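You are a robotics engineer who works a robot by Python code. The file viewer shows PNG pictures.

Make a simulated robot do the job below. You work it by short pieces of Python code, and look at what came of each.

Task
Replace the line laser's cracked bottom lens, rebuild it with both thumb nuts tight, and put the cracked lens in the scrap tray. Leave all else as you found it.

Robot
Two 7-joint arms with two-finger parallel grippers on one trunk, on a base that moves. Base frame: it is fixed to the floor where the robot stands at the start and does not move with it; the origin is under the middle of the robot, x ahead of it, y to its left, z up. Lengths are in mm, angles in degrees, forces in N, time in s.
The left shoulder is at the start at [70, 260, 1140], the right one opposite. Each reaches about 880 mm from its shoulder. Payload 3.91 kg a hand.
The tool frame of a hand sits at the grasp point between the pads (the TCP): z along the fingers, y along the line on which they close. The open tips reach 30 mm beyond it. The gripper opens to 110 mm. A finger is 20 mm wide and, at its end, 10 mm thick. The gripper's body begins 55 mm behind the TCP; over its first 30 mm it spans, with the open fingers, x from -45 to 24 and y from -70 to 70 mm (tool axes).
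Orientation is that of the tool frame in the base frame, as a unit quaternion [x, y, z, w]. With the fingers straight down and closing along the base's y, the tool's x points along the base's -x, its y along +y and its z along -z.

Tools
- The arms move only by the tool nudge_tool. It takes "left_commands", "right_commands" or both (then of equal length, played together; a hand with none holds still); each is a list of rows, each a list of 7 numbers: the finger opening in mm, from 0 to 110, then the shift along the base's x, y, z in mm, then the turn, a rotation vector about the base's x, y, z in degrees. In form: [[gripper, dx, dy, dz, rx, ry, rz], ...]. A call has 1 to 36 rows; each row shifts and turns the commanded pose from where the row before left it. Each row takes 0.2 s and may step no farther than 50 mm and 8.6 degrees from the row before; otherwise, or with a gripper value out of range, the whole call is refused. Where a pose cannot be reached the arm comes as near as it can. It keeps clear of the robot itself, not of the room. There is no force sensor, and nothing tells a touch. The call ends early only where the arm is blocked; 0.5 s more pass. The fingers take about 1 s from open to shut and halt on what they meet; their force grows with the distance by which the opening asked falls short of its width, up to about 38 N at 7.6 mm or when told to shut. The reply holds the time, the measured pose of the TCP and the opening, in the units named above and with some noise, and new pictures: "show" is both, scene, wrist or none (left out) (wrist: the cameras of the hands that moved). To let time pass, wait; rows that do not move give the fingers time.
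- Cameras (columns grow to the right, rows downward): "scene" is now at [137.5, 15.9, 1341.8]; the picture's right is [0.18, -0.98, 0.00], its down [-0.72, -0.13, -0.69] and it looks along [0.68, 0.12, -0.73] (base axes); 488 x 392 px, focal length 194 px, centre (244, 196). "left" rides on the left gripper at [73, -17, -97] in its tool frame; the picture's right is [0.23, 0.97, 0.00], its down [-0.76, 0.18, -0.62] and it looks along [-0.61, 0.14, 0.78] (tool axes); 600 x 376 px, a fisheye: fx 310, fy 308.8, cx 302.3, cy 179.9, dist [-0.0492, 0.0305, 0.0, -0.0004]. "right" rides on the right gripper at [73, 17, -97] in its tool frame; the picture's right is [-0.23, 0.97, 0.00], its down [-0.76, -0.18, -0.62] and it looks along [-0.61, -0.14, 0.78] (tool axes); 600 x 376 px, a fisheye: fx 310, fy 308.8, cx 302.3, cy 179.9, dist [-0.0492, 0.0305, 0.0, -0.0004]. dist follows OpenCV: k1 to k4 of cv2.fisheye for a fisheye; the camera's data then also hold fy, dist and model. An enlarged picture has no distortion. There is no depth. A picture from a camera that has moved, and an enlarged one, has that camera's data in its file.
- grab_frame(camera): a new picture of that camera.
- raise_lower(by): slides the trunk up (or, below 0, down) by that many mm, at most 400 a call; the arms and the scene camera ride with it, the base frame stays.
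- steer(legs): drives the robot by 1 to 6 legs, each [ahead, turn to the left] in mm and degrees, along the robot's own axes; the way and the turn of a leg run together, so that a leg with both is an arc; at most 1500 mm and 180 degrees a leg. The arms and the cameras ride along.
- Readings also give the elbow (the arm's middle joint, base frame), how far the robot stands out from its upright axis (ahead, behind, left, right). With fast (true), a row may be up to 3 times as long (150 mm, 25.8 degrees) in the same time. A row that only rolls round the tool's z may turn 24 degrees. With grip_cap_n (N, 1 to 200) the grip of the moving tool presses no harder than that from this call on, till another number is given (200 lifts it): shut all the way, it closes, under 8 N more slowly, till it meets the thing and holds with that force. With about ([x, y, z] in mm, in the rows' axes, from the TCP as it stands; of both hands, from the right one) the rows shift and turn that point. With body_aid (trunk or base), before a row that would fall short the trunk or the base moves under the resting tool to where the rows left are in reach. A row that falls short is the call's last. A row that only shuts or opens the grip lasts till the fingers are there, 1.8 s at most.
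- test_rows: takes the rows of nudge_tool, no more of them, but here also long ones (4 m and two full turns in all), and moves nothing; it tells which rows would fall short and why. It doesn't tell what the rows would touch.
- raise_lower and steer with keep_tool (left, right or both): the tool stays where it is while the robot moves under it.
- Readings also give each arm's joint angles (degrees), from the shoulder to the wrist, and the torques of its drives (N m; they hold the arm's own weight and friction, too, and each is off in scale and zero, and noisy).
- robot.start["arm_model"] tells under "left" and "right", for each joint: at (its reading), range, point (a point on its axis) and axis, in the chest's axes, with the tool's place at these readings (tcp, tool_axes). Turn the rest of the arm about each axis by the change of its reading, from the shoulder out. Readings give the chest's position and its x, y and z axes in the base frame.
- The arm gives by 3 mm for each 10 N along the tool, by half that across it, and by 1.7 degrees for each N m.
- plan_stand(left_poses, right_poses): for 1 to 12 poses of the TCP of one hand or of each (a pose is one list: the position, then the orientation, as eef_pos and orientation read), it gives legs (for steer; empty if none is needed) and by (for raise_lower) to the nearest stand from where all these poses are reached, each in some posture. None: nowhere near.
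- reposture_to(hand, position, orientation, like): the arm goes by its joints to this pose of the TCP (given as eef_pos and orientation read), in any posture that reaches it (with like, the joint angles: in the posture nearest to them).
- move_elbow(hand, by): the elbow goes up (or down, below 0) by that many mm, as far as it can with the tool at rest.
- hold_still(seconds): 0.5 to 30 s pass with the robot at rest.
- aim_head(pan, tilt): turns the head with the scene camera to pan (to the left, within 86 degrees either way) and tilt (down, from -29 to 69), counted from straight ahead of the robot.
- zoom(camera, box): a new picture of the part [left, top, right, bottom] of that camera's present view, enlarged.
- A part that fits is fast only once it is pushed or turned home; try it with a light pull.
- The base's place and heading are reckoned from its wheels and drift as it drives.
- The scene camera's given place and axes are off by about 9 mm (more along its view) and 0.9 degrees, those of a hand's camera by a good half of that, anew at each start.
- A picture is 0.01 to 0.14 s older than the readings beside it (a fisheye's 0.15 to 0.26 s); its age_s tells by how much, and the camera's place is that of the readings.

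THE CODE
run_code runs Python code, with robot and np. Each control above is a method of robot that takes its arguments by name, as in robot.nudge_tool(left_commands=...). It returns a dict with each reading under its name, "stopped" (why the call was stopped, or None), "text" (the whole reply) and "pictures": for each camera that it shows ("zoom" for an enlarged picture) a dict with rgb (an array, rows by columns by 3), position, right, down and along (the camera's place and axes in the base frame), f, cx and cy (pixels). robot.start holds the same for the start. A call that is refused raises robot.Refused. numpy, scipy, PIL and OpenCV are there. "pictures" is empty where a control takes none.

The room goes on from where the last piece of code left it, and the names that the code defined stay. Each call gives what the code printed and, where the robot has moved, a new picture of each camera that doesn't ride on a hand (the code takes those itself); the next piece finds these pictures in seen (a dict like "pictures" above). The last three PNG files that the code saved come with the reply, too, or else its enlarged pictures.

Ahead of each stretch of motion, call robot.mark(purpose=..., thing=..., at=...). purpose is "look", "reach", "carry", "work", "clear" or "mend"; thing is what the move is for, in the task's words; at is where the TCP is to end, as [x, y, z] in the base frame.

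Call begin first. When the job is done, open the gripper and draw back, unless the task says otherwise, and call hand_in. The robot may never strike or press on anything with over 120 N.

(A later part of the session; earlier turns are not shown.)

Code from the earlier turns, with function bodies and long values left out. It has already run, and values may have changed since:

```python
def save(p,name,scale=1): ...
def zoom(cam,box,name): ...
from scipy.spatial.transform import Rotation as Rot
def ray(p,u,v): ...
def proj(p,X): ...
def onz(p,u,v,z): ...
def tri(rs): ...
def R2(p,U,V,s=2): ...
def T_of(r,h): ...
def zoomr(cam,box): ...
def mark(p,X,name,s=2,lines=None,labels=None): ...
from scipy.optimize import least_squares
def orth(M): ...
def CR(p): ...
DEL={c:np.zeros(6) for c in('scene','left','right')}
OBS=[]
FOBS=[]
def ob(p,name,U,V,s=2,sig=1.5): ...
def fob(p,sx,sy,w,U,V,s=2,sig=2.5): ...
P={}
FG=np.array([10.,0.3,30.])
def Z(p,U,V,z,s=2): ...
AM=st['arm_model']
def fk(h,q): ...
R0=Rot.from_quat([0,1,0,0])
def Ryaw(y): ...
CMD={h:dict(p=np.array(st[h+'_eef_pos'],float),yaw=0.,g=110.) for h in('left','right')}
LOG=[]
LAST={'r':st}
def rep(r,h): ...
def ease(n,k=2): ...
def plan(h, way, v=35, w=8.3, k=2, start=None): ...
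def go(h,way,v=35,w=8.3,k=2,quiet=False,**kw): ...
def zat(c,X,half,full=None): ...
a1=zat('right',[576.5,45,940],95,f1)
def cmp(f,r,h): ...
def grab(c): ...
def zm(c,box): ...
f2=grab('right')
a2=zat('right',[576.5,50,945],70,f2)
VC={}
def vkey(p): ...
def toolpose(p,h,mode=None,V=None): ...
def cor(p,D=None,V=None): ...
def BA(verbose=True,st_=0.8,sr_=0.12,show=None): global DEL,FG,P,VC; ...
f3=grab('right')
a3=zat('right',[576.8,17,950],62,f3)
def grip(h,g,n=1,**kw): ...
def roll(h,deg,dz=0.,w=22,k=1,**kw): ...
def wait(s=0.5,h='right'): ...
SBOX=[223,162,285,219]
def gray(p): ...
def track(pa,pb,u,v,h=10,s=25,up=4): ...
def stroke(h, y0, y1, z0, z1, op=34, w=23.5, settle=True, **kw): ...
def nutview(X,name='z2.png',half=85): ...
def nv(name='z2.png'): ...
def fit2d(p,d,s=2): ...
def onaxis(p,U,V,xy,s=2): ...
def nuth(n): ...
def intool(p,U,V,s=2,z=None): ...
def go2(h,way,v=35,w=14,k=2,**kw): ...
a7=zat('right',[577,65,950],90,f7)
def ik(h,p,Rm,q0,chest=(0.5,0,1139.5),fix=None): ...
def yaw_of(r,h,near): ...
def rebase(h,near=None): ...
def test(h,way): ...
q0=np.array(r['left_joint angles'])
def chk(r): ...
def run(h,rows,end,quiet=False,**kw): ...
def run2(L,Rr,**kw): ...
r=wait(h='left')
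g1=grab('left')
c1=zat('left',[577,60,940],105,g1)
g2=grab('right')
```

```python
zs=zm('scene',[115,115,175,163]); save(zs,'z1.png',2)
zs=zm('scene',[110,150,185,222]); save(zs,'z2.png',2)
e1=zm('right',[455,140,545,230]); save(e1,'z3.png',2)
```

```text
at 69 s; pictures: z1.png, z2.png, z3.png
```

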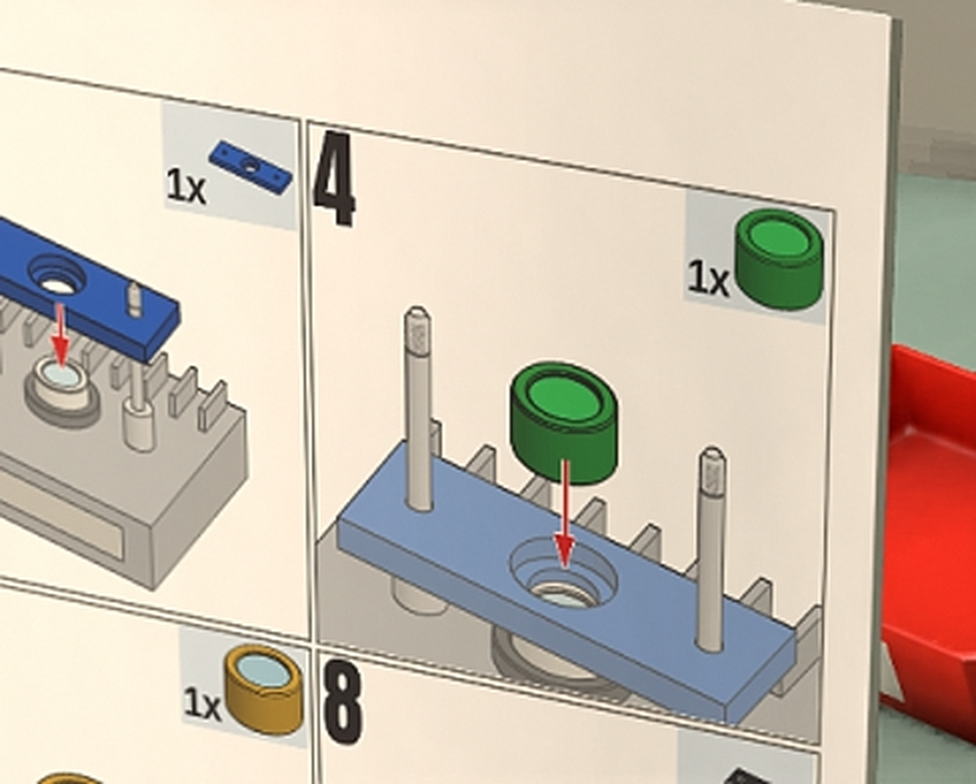

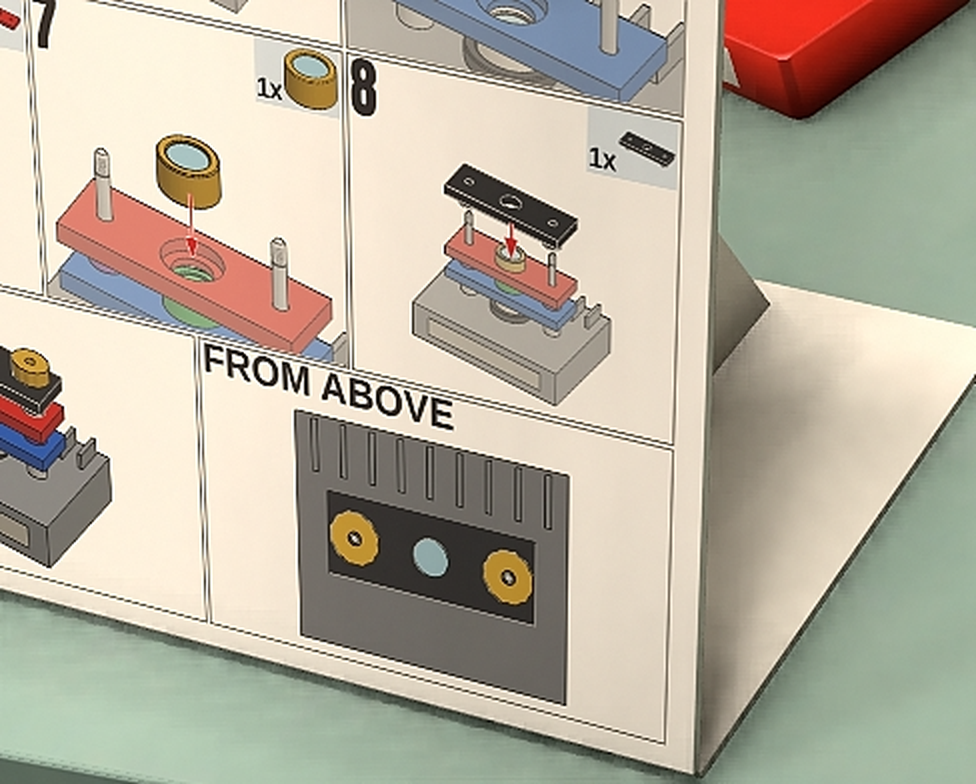

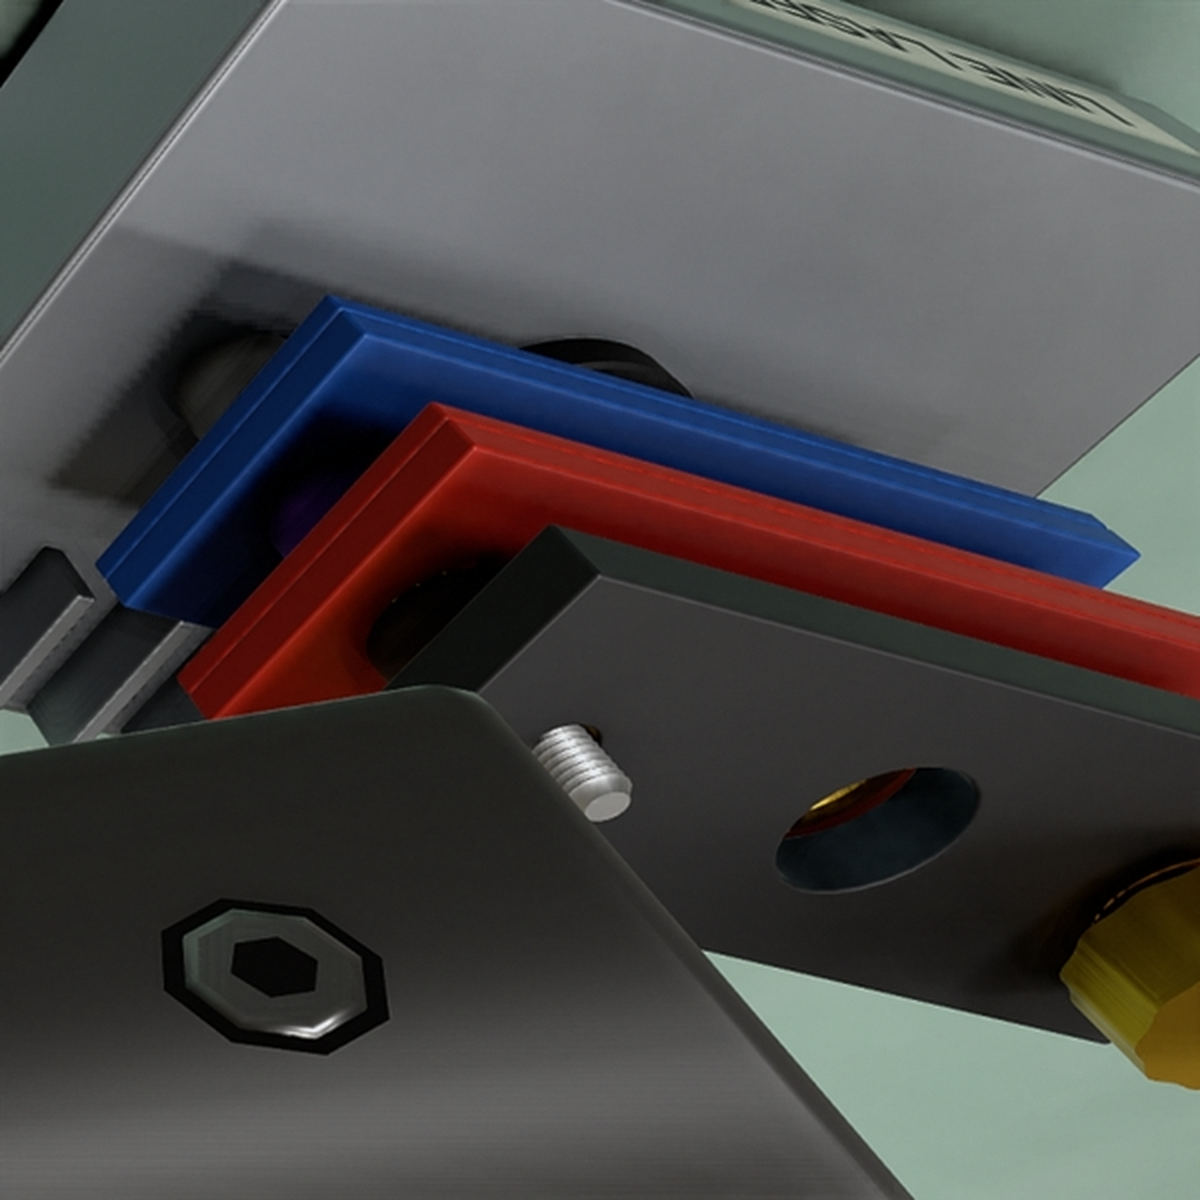

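```python
EP={0:np.zeros(3),1:np.zeros(3)}; C0=np.array([577.,57.,0])
STATIC=lambda n: n.startswith(('mat','tray','spare','sheet','w_'))
def epx(X,e):
    X=np.atleast_2d(X); return (X-C0)@Rot.from_euler('z',e[2],degrees=True).as_matrix().T+C0+[e[0],e[1],0]
for p in (a1,a2,f2,a3,f3): p['lag']=True
def BA(verbose=True,show=None):
    global DEL,P,FG,VC,EP
    cnt={}
    for o in OBS: cnt[o[1]]=cnt.get(o[1],0)+1
    names=sorted(n for n in cnt if cnt[n]>1)
    views={}
    for o in OBS:
        if o[0]['cam']!='scene' and o[1] in names: views[vkey(o[0])]=o[0]
    vk=list(views); nv=len(vk)
    SG=np.array([[1.2,1.2,1.2,.15,.15,.8] if views[k].get('lag') else [.6,.6,.6,.1,.1,.1] for k in vk])
    eps=sorted({o[0].get('ep',0) for o in OBS}-{0}); ne=len(eps)
    X0=[P[n] if n in P else tri([ray(cor(o[0]),o[2],o[3]) for o in OBS if o[1]==n])[0] for n in names]
    x0=np.concatenate([DEL['scene'],DEL['left'],DEL['right'],FG,np.ravel([VC.get(k,np.zeros(6)) for k in vk]),np.ravel([EP.get(e,np.zeros(3)) for e in eps]),np.ravel(X0)])
    G={}
    for p,n,u,v,sg in OBS:
        if n in names: G.setdefault(id(p),[p,[],[]]); G[id(p)][1].append(names.index(n)); G[id(p)][2].append([u,v,sg])
    GF={}
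    for p,sx,sy,w,u,v,sg in FOBS: GF.setdefault(id(p),[p,[]]); GF[id(p)][1].append([sx,sy,w,u,v,sg])
    stat=np.array([STATIC(n) for n in names]); i1=21+6*nv; i2=i1+3*ne
    def f(x,det=False):
        D={'scene':x[:6],'left':x[6:12],'right':x[12:18]}; g=x[18:21]; E=x[21:i1].reshape(-1,6); V=dict(zip(vk,E)); X=x[i2:].reshape(-1,3)
        XE={0:X}
        for j,e in enumerate(eps): XE[e]=np.where(stat[:,None],X,epx(X,x[i1+3*j:i1+3*j+3]))
        res=[];lab=[]
        for p,ii,uv in G.values():
            uv=np.array(uv); res.append((proj(cor(p,D,V),XE[p.get('ep',0)][ii])-uv[:,:2])/uv[:,2:]); lab+=[(p['cam'],names[i]) for i in ii]
        for p,a in GF.values():
            a=np.array(a); t,R=toolpose(p,p['cam'],None,V)
            Y=np.stack([a[:,0]*g[0],a[:,1]*(a[:,2]/2+g[1]),np.full(len(a),g[2])],1)
            res.append((proj(cor(p,D,V),t+Y@R.T)-a[:,3:5])/a[:,5:]); lab+=[(p['cam'],tuple(b[:3])) for b in a.tolist()]
        res=np.vstack(res)
        if det: return lab,res
        return np.concatenate([res.ravel(),x[:3]/6,x[3:6]/.6,x[6:9]/4,x[9:12]/.4,x[12:15]/4,x[15:18]/.4,(g-[10,.3,30])/[.5,.5,.3],(E/SG).ravel(),x[i1:i2]/2])
    s=least_squares(f,x0,loss='soft_l1',f_scale=2,x_scale='jac',ftol=1e-5,max_nfev=40)
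    x=s.x; DEL={'scene':x[:6],'left':x[6:12],'right':x[12:18]};FG=x[18:21];VC=dict(zip(vk,x[21:i1].reshape(-1,6)));P=dict(zip(names,x[i2:].reshape(-1,3)))
    for j,e in enumerate(eps): EP[e]=x[i1+3*j:i1+3*j+3]
    if verbose:
        print('cost',round(s.cost,1),DEL,FG,EP)
        for k in vk:
            p=views[k];h=p['cam'];t=toolpose(p,h)[0]
            print(h,t.round(1),'fit-pic',(t-toolpose(p,h,'pic')[0]).round(2),'fit-read',(t-p['rd'][0]).round(2),'rot',VC[k][3:].round(2))
        print({n:P[n].round(1).tolist() for n in (show or names)})
        lab,res=f(x,True); print([(l,r.round(1)) for l,r in zip(lab,res) if np.abs(r).max()>2])
def obs(p,ep,sig=1.5,s=2,**d):
    p['ep']=ep
    for n,(U,V) in d.items(): ob(p,n,U,V,s=s,sig=sig)
def PW(n,ep=None): return P[n] if STATIC(n) else epx(P[n],EP[max(EP) if ep is None else ep])[0]
obs(c1,1,nutL=(897,686.5),hole=(636,415),blackTRR=(105,207),blackTRL=(881,808),blackTFL=(1088,597),postR=(283,152),baseTRR=(114,264))
obs(g1,1,baseTFL=(747,75))
fob(c1,1,-1,44.3,665,688);fob(c1,1,1,44.3,1138,788);fob(c1,-1,1,44.3,1077,955)
obs(a7,1,hole=(531.5,644),blackTFL=(1105,537),postR=(100,622),nutL=(930,767),redTFL=(1073,464),blueTFL=(1045,402),blueTFR=(78,246))
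fob(a7,1,-1,38.4,469,778);fob(a7,-1,-1,38.4,539,961);fob(a7,1,1,38.4,935,676)
obs(e1,1,sig=3,blackTFR=(598,574),postR=(607,807),hole=(878,830),blueTFR=(366,334),blueTFL=(1141,554))
obs(g2,1,baseTFR=(965,222),baseTFL=(1110,297),nutL=(1102,446),matFL=(917,123))
BA()
t,R=toolpose(c1,'left'); print('nutL world',PW('nutL'),'rel tcp',PW('nutL')-t,'in tool',R.T@(PW('nutL')-t))
```

```text
cost 45.7 {'scene': array([ 2.45,  1.13, -2.38, -0.42,  0.16, -0.75]), 'left': array([ 4.82,  1.39,  8.65, -0.15, -0.33,  0.2 ]), 'right': array([ 0.15,  0.9 , -6.75, -0.65,  0.2 ,  0.48])} [ 9.69  0.7  30.01] {0: array([0., 0., 0.]), 1: array([-0.15, -0.91,  0.36])}
left [ 351.4  160.6 1086. ] fit-pic [ 0.14  0.78 -0.33] fit-read [-0.55 -0.25  1.  ] rot [ 0.   -0.02  0.  ]
right [ 358.6 -145.7 1025.7] fit-pic [ 0.14 -0.17  0.91] fit-read [ 0.37  0.11 -0.42] rot [ 0.07 -0.02 -0.03]
right [ 575.7   14.7 1035.1] fit-pic [ 0.44 -2.27 -0.22] fit-read [-1.38 -1.04 -0.64] rot [-0.05  0.01  0.79]
right [ 577.3   18.2 1009.2] fit-pic [-0.    0.39  0.4 ] fit-read [ 0.47 -0.13  0.05] rot [-0.01 -0.01  0.05]
right [576.4  17.3 978.7] fit-pic [ 0.16 -0.62  0.8 ] fit-read [-0.19  0.89 -0.81] rot [ 0.07 -0.06 -0.23]
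left [ 577.1   94.7 1024.2] fit-pic [0.62 0.15 0.05] fit-read [ 0.26 -0.73 -0.3 ] rot [-0.03 -0.01  0.05]
right [ 575.5   75.  1008.7] fit-pic [ 0.27 -0.58 -0.69] fit-read [-0.79  0.89  0.26] rot [-0.01 -0.01  0.03]
right [ 545.  -188.8 1014.6] fit-pic [-0.19 -0.21  0.58] fit-read [-0.06  0.62 -0.96] rot [-0.02  0.02 -0.06]
{'baseBFL': [523.3, 126.0, 853.1], 'baseTFL': [523.6, 125.7, 882.3], 'baseTFR': [522.1, -12.1, 882.0], 'baseTRR': [630.2, -13.1, 882.0], 'blackBFL': [558.1, 110.3, 938.5], 'blackTFL': [557.9, 110.5, 945.7], 'blackTFR': [556.7, 3.2, 946.2], 'blackTRL': [597.5, 109.7, 946.0], 'blackTRR': [596.0, 2.7, 946.3], 'blueBFL': [557.4, 110.3, 899.2], 'blueTFL': [558.0, 110.6, 906.0], 'blueTFR': [556.7, 3.1, 906.4], 'hole': [577.0, 56.5, 945.7], 'matFL': [493.3, -47.3, 854.7], 'nutL': [577.4, 96.3, 959.9], 'nutR': [576.6, 16.6, 960.0], 'postR': [576.6, 16.4, 953.8], 'redBFL': [557.8, 110.4, 918.7], 'redTFL': [558.1, 110.7, 925.6]}
[(('scene', 'blueTFL'), array([0.2, 2. ])), (('left', (-1.0, 1.0, 44.3)), array([ 0.9, -2.6]))]
nutL world [577.05  95.42 959.94] rel tcp [ -0.01   0.75 -64.26] in tool [-0.27  0.51 64.26]
at 69 s; pictures: none, as the robot has not moved
```

```python
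r=go('left',[([577,96.6,976.5],None,35)],v=14)
r=wait(h='left')
LBOX=[190,55,360,225]
g3=grab('left'); c2=zm('left',LBOX); mark(cor(c2),[PW(k) for k in P],'z2.png')
```

```text
left t 71.3 stop None cmd [577.   96.6 976.5] 28.3 | err [0.5 0.4 1.3] [0.06 0.25 0.08] w 34.9
   q [123.1, 2.6, -132.8, 85.0, -51.7, 36.3, -159.5] tq [22.12, 3.05, 4.94, -4.41, 0.06, 0.07, -0.06] chest [1.0, -0.8, 1139.3]
left t 71.8 stop None cmd [577.   96.6 976.5] 28.3 | err [0.5 0.5 1.3] [0.06 0.25 0.08] w 34.9
   q [123.1, 2.6, -132.8, 85.0, -51.7, 36.3, -159.5] tq [22.11, 3.05, 4.76, -4.4, 0.11, 0.04, -0.06] chest [1.0, -0.9, 1139.3]
at 72 s; pictures: scene, z2.png
```

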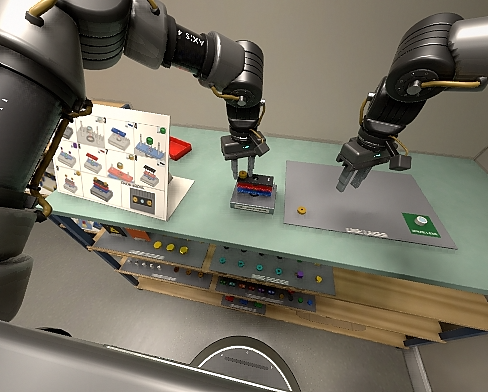

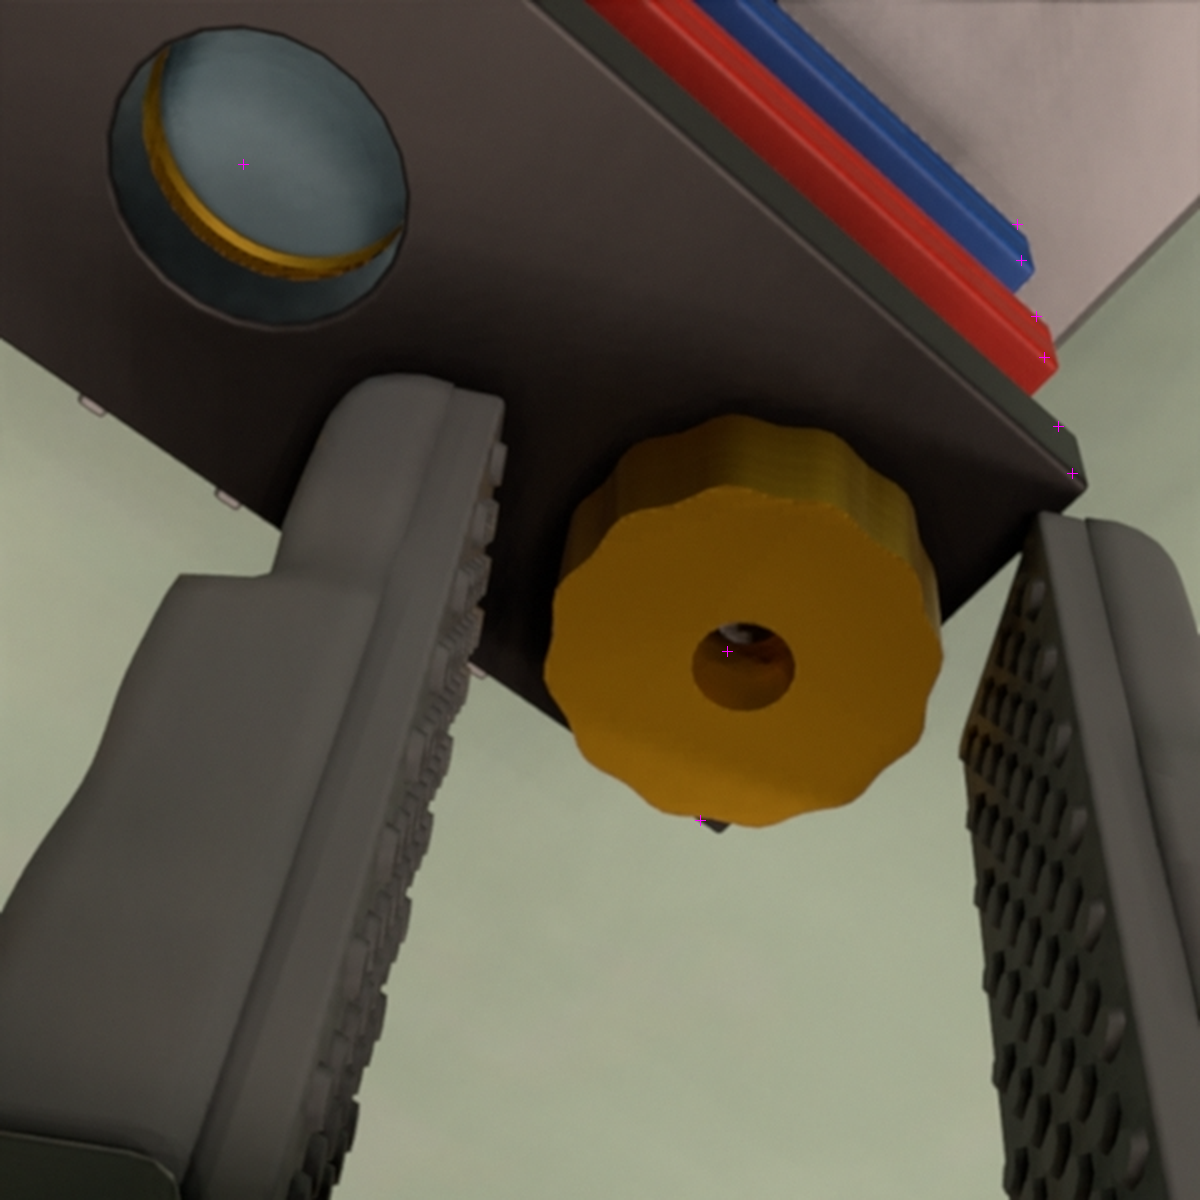

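```python
obs(c2,1,nutL=(744,666.5),hole=(259,176),blackTFL=(1088,487),blackTRL=(720,833),redTFL=(1059,367),blueTFL=(1035,270))
fob(c2,1,-1,34.9,505,398);fob(c2,1,1,34.9,1040,510);fob(c2,-1,1,34.9,957,754)
BA(show=['nutL'])
t,R=toolpose(c2,'left'); print('nutL world',PW('nutL'),'rel tcp',PW('nutL')-t,'in tool',R.T@(PW('nutL')-t))
```

```text
cost 60.2 {'scene': array([ 2.42,  1.02, -2.53, -0.42,  0.16, -0.75]), 'left': array([ 4.85,  1.31,  8.58, -0.17, -0.33,  0.19]), 'right': array([ 0.11,  0.85, -6.95, -0.68,  0.22,  0.47])} [ 9.73  0.74 30.01] {0: array([0., 0., 0.]), 1: array([-0.18, -0.74,  0.36])}
left [ 351.4  160.6 1086. ] fit-pic [ 0.14  0.78 -0.28] fit-read [-0.54 -0.25  1.05] rot [ 0.01 -0.02 -0.01]
right [ 358.6 -145.7 1025.7] fit-pic [ 0.15 -0.19  0.94] fit-read [ 0.38  0.09 -0.39] rot [ 0.06 -0.02 -0.03]
right [ 575.6   14.7 1035.3] fit-pic [ 0.32 -2.21  0.03] fit-read [-1.49 -0.98 -0.39] rot [-0.03 -0.    0.82]
right [ 577.2   18.3 1009.4] fit-pic [-0.09  0.52  0.53] fit-read [0.38 0.01 0.18] rot [-0.   -0.01  0.08]
right [576.4  17.4 978.8] fit-pic [ 0.15 -0.53  0.9 ] fit-read [-0.2   0.98 -0.7 ] rot [ 0.08 -0.05 -0.23]
left [ 576.9   95.  1024.5] fit-pic [0.48 0.45 0.32] fit-read [ 0.12 -0.42 -0.03] rot [-0.03 -0.01  0.07]
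right [ 575.5   75.3 1008.7] fit-pic [ 0.23 -0.3  -0.64] fit-read [-0.83  1.17  0.31] rot [-0.01  0.    0.03]
right [ 545.  -188.7 1014.7] fit-pic [-0.22 -0.1   0.65] fit-read [-0.09  0.72 -0.89] rot [-0.02  0.02 -0.06]
left [577.7  96.2 977.5] fit-pic [ 0.22 -0.83 -1.01] fit-read [ 0.24 -0.87 -0.28] rot [-0.   -0.01 -0.01]
{'nutL': [577.3, 96.5, 960.2]}
[(('scene', 'blueTFL'), array([0.3, 2. ])), (('left', (-1.0, 1.0, 44.3)), array([ 0.8, -2.3])), (('left', (-1.0, 1.0, 34.9)), array([ 1.4, -5.1]))]
nutL world [576.89  95.73 960.23] rel tcp [ -0.85  -0.5  -17.28] in tool [ 0.95 -0.11 17.29]
at 72 s; pictures: none, as the robot has not moved
```

```python
def baseshift(sa,sb):
    o=[track(sa,sb,381,323,8,14),track(sa,sb,81,275,8,14),track(sa,sb,230,318,20,14)]
    return [(a.tolist(),b) for a,b in o]
sA=zm('scene',SBOX)
print(robot.test_rows(left_commands=[[0,0,0,0,0,0,110]]*3)['text'])
robot.mark(purpose='work',thing='left thumb nut',at=[576.4,96.2,977.3])
rows,e=plan('left',[([576.4,96.2,977.3],None,None)]); e['g']=0
r=run('left',rows+[[0]*7],e,grip_cap_n=25)
r=roll('left',15,w=5)
sB=zm('scene',SBOX); b=baseshift(sA,sB); print(b)
if np.abs(np.array(b[0][0])-b[1][0]).max()<5:
    r=roll('left',315,dz=1.0,w=23.5)
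    r=wait(h='left')
c3=zm('left',LBOX); mark(cor(c3),[PW(k) for k in P],'z2.png'); sB=zm('scene',SBOX); save(sB,'z3.png',2); print(baseshift(sA,sB))
```

```text
every row is in reach
left t 73.0 stop None cmd [576.4  96.2 977.3] 28.3 | err [-0.4  0.4  1.4] [0.06 0.25 0.08] w 25.1
   q [123.2, 2.5, -132.7, 85.1, -51.8, 36.5, -159.4] tq [22.14, 2.87, 4.83, -4.18, 0.26, -0.24, -0.04] chest [0.9, -0.7, 1139.3]
left t 74.1 stop None cmd [576.4  96.2 977.3] 43.3 | err [-0.5  0.3  1.4] [ 0.15 -0.06 -0.12] w 25.1
   q [122.0, 3.4, -130.0, 84.8, -55.2, 35.0, -146.0] tq [21.31, 2.91, 5.27, -4.12, 0.05, -0.22, 0.02] chest [1.1, -0.8, 1139.3]
[([0.0, 0.0], 0.99), ([0.0, 0.0], 0.99), ([0.0, 0.0], 0.99)]
left t 77.6 stop None cmd [576.4  96.2 978.3] 358.3 | err [ 0.9 -0.4 -0.5] [-0.11  0.    0.32] w 25.1
   q [114.0, 7.3, -114.1, 80.8, -73.3, 26.7, 161.0] tq [21.74, 1.96, 6.68, -3.3, 0.03, 0.17, -0.03] chest [-0.0, -0.3, 1141.4]
left t 78.1 stop None cmd [576.4  96.2 978.3] 358.3 | err [ 1.  -0.4 -0.5] [-0.   -0.    0.32] w 25.1
   q [114.0, 7.3, -114.0, 80.8, -73.3, 26.7, 161.0] tq [22.06, 1.82, 6.29, -3.19, 0.18, 0.06, -0.14] chest [-0.1, -0.3, 1141.4]
[([-0.75, 3.0], 0.98), ([0.25, 3.0], 0.98), ([0.0, 3.0], 0.97)]
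at 78 s; pictures: scene, z2.png, z3.png
```

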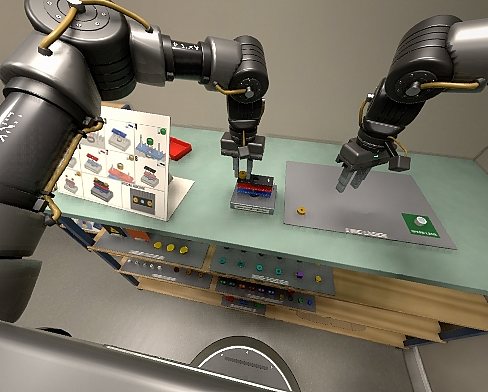

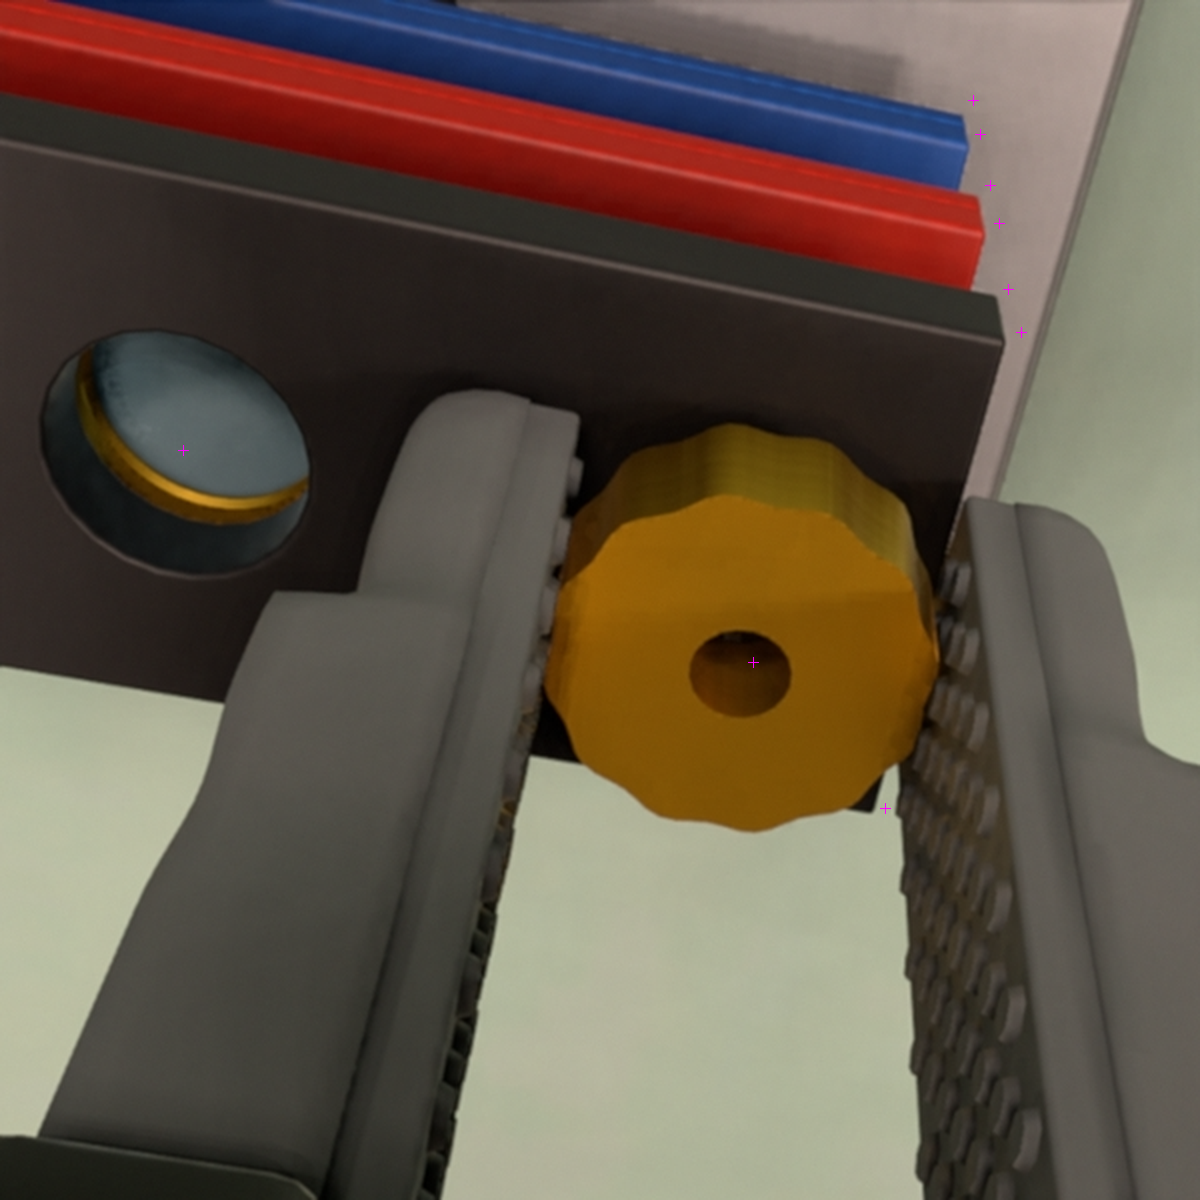

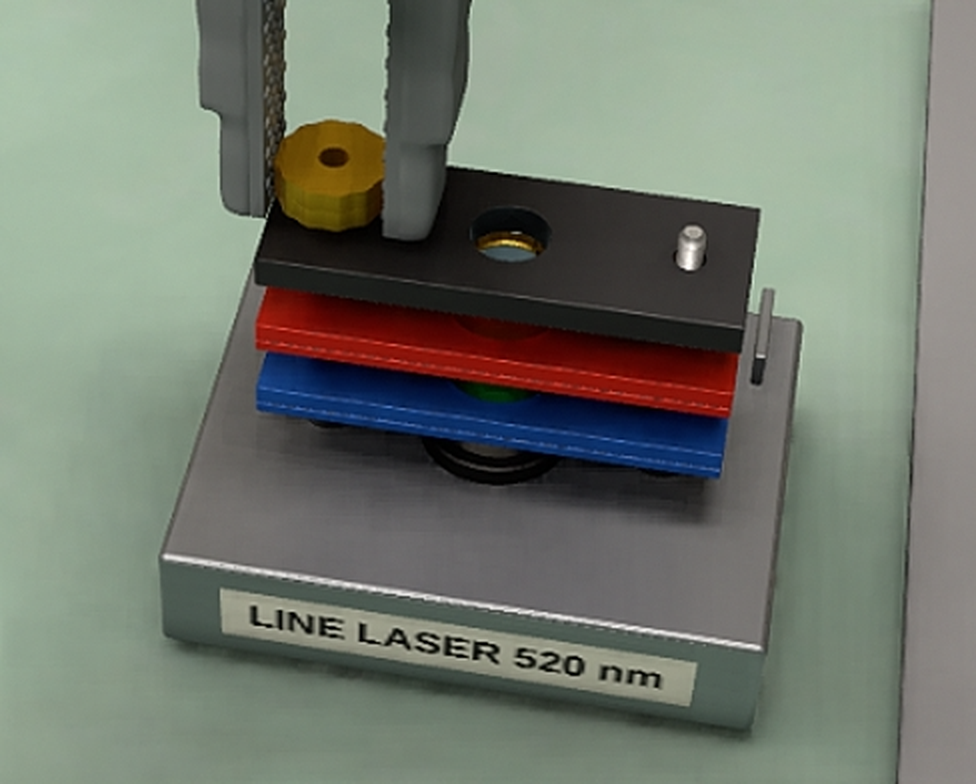

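```python
def nuthL(n):
    c,s1_=track(c3,n,502,171,14,22);h,s2_=track(c3,n,88,227,66,20);u,s3_=track(c3,n,370,337,30,20)
    d=dict(hole=np.array([175.5,453.5])+2*h,blackTFL=np.array([1005,343])+2*c)
    f,th,res=fit2d(n,d); z,e=onaxis(n,*(np.array([740,673.5])+2*u),f(P['nutL']))
    print('  scores',s1_,s2_,s3_,'base yaw',round(th,2),'post',f(P['nutL'])[:2],'res',res[0],'nut top',round(z,2),'off',round(e,2)); return z
nuthL(c3)
for k in (1,2,3):
    z0=977.3+0.92*k
    r=stroke('left',28.3,358.3,z0,z0+1.4,settle=False)
r=wait(h='left'); c4=zm('left',LBOX); z=nuthL(c4)
z0=977.3+0.92*4
r=stroke('left',28.3,358.3,z0,z0+3.4,settle=False)
r=wait(h='left'); c5=zm('left',LBOX); z=nuthL(c5)
mark(cor(c5),[PW(k) for k in P],'z2.png'); sB=zm('scene',SBOX); save(sB,'z3.png',2); print(baseshift(sA,sB))
```

```text
scores 1.0 1.0 1.0 base yaw -0.09 post [577.65  94.94] res [ 0.08 -0.23] nut top 960.63 off 0.01
left t 86.6 stop None cmd [576.4  96.2 979.6] 358.3 | err [1.2 0.  1.3] [ 0.    0.11 -0.02] w 25.1
   q [114.6, 7.0, -114.9, 80.5, -72.8, 27.7, 160.7] tq [22.54, 1.44, 6.3, -2.89, 0.15, 0.15, -0.04] chest [-0.2, 0.2, 1139.8]
left t 95.2 stop None cmd [576.4  96.2 980.5] 358.3 | err [1.2 0.3 0.6] [-0.23  0.12  0.21] w 25.1
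   q [114.7, 7.2, -114.7, 80.9, -72.7, 27.5, 161.1] tq [23.83, 1.46, 6.39, -3.83, 0.03, -0.04, -0.09] chest [-0.1, 0.2, 1140.2]
left t 103.7 stop None cmd [576.4  96.2 981.5] 358.3 | err [ 0.3 -1.2  1.5] [ 0.11 -0.    0.1 ] w 25.1
   q [114.9, 7.1, -114.5, 81.0, -73.1, 27.5, 161.2] tq [24.24, 1.85, 7.74, -3.78, 0.84, -0.23, -0.06] chest [-0.1, 0.5, 1139.3]
left t 104.2 stop None cmd [576.4  96.2 981.5] 358.3 | err [ 0.3 -1.2  1.5] [-0.  -0.   0.1] w 25.1
   q [114.8, 7.2, -114.5, 81.1, -73.0, 27.5, 161.2] tq [23.87, 2.17, 6.78, -4.19, 0.17, -0.29, -0.1] chest [-0.1, 0.3, 1139.9]
  scores 0.99 0.98 0.98 base yaw 0.07 post [577.77  94.55] res [ 0.01 -0.03] nut top 963.63 off 0.17
left t 112.8 stop None cmd [576.4  96.2 984.4] 358.3 | err [ 0.3 -0.1  2.1] [-0.12 -0.11  0.1 ] w 25.1
   q [116.1, 6.9, -116.3, 81.4, -71.0, 29.0, 161.7] tq [23.06, 1.21, 6.06, -3.48, 0.08, 0.04, -0.05] chest [-0.4, 0.2, 1139.4]
left t 113.3 stop None cmd [576.4  96.2 984.4] 358.3 | err [0.5 0.  2.5] [ 0.11 -0.12  0.21] w 25.1
   q [116.2, 6.7, -116.4, 81.2, -71.3, 29.0, 161.8] tq [22.68, 1.64, 6.07, -3.61, 0.11, 0.03, -0.14] chest [-0.2, 0.2, 1139.4]
  scores 0.99 0.96 0.86 base yaw 0.52 post [577.39  95.65] res [-0.02  0.07] nut top 968.55 off 0.33
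[([-0.25, 0.5], 0.96), ([0.0, 1.25], 0.99), ([0.25, 1.0], 0.97)]
at 113 s; pictures: scene, z2.png, z3.png
```

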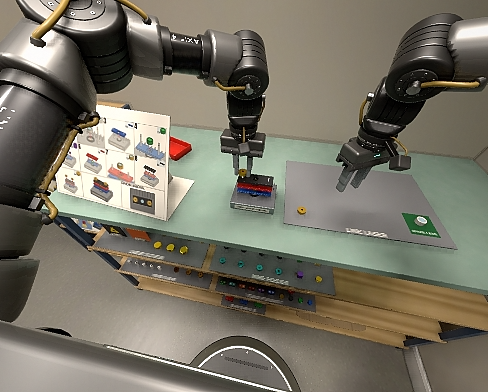

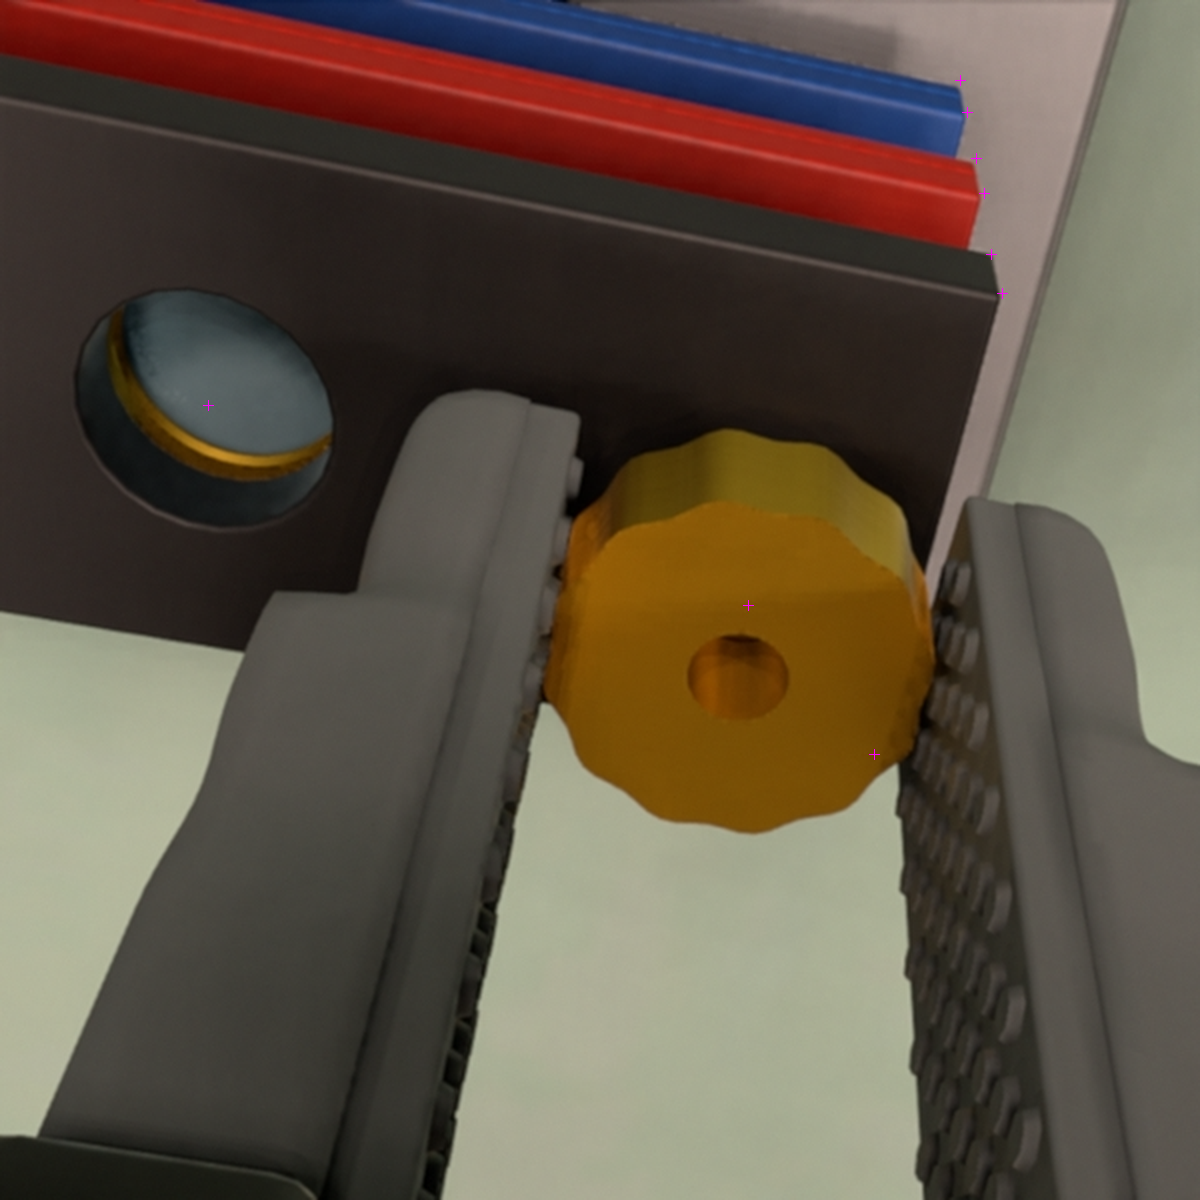

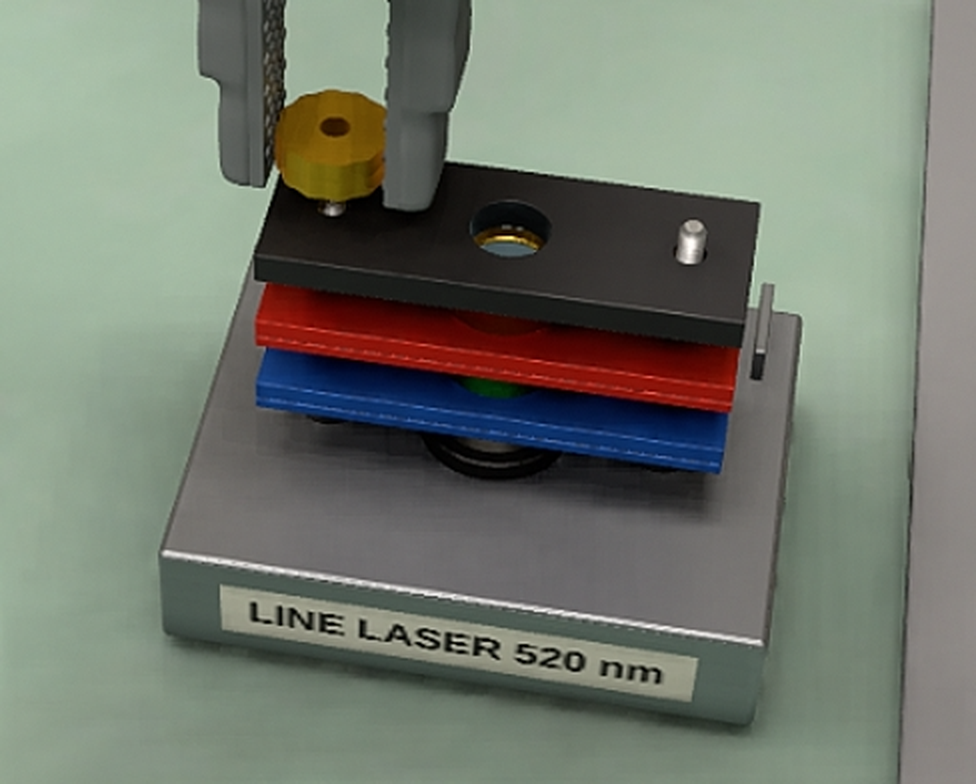

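```python
g2=grab('right'); e2=zat('right',[545,-100,865],30,g2); save(e2,'z2.png',2)
s9=zat('scene',[545,-100,865],24); save(s9,'z3.png',2)
print(intool(c5,738,677), intool(c3,740,673.5))
```

```text
[-0.05 -0.3  17.39] [-0.03 -0.19 17.83]
at 113 s; pictures: z2.png, z3.png
```

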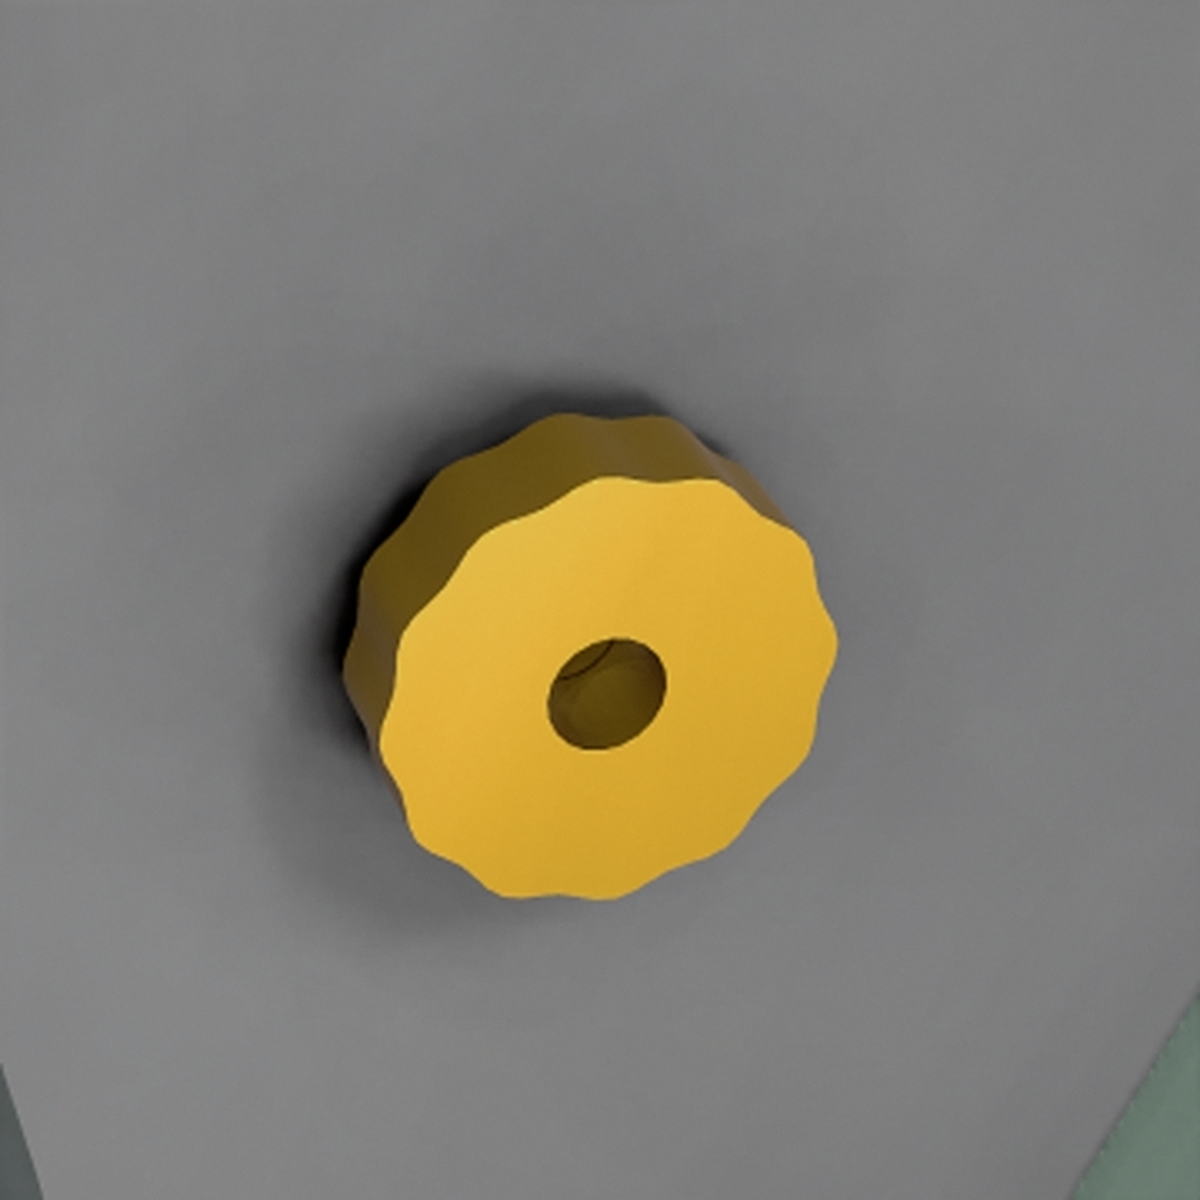

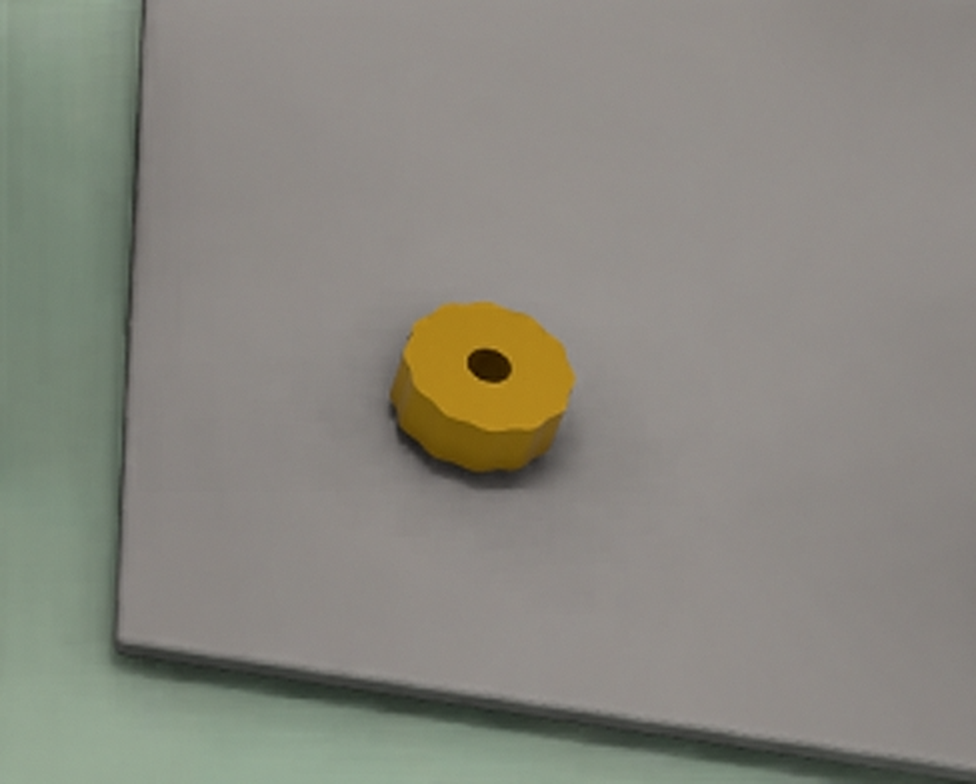

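```python
print(tri([ray(cor(e2),607/2,694/2),ray(cor(s9),489/2,366/2)]), Z(e2,607,694,872), Z(e2,607,694,869), 'dia',np.linalg.norm(Z(e2,378,748,870)-Z(e2,838,642,870)))
NUT2=np.array([472.,110,883.5])
robot.mark(purpose='carry',thing='left thumb nut',at=NUT2.tolist())
r=go('left',[([576.4,96.2,1001],355,None),([500,106,992],335,None),([472,110,935],312,None),([472,110,895],300,None),(NUT2,300,None)],v=[14,35,35,25,7])
r=wait(h='left')
c6=zm('left',LBOX); save(c6,'z2.png',1.5); print(track(c5,c6,369,338,30,20))
s10=zat('scene',[472,110,865],30); save(s10,'z3.png',2)
```

```text
(array([545.19, -99.13, 871.84]), [0.3, 0.3]) [545.39 -98.99 872.  ] [546.31 -97.63 869.  ] dia 26.199391938996822
left t 115.9 stop None cmd [472.  110.  883.5] 300.0 | err [-1.3 -1.5  1.9] [-0.   -0.    0.16] w 25.1
   q [110.5, 12.7, -118.9, 110.8, -60.8, 10.6, 125.8] tq [20.4, 0.58, 6.71, -1.8, 0.15, -0.05, -0.09] chest [-0.0, 0.2, 1139.8]
left t 116.4 stop None cmd [472.  110.  883.5] 300.0 | err [-1.4 -1.5  2. ] [0.21 0.14 0.16] w 25.1
   q [110.5, 12.7, -118.9, 110.8, -60.8, 10.6, 125.9] tq [20.92, 0.76, 6.78, -1.72, 0.08, 0.08, -0.05] chest [-0.1, 0.2, 1139.8]
(array([ 16.25, -10.75]), 0.21)
at 116 s; pictures: scene, z2.png, z3.png
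```

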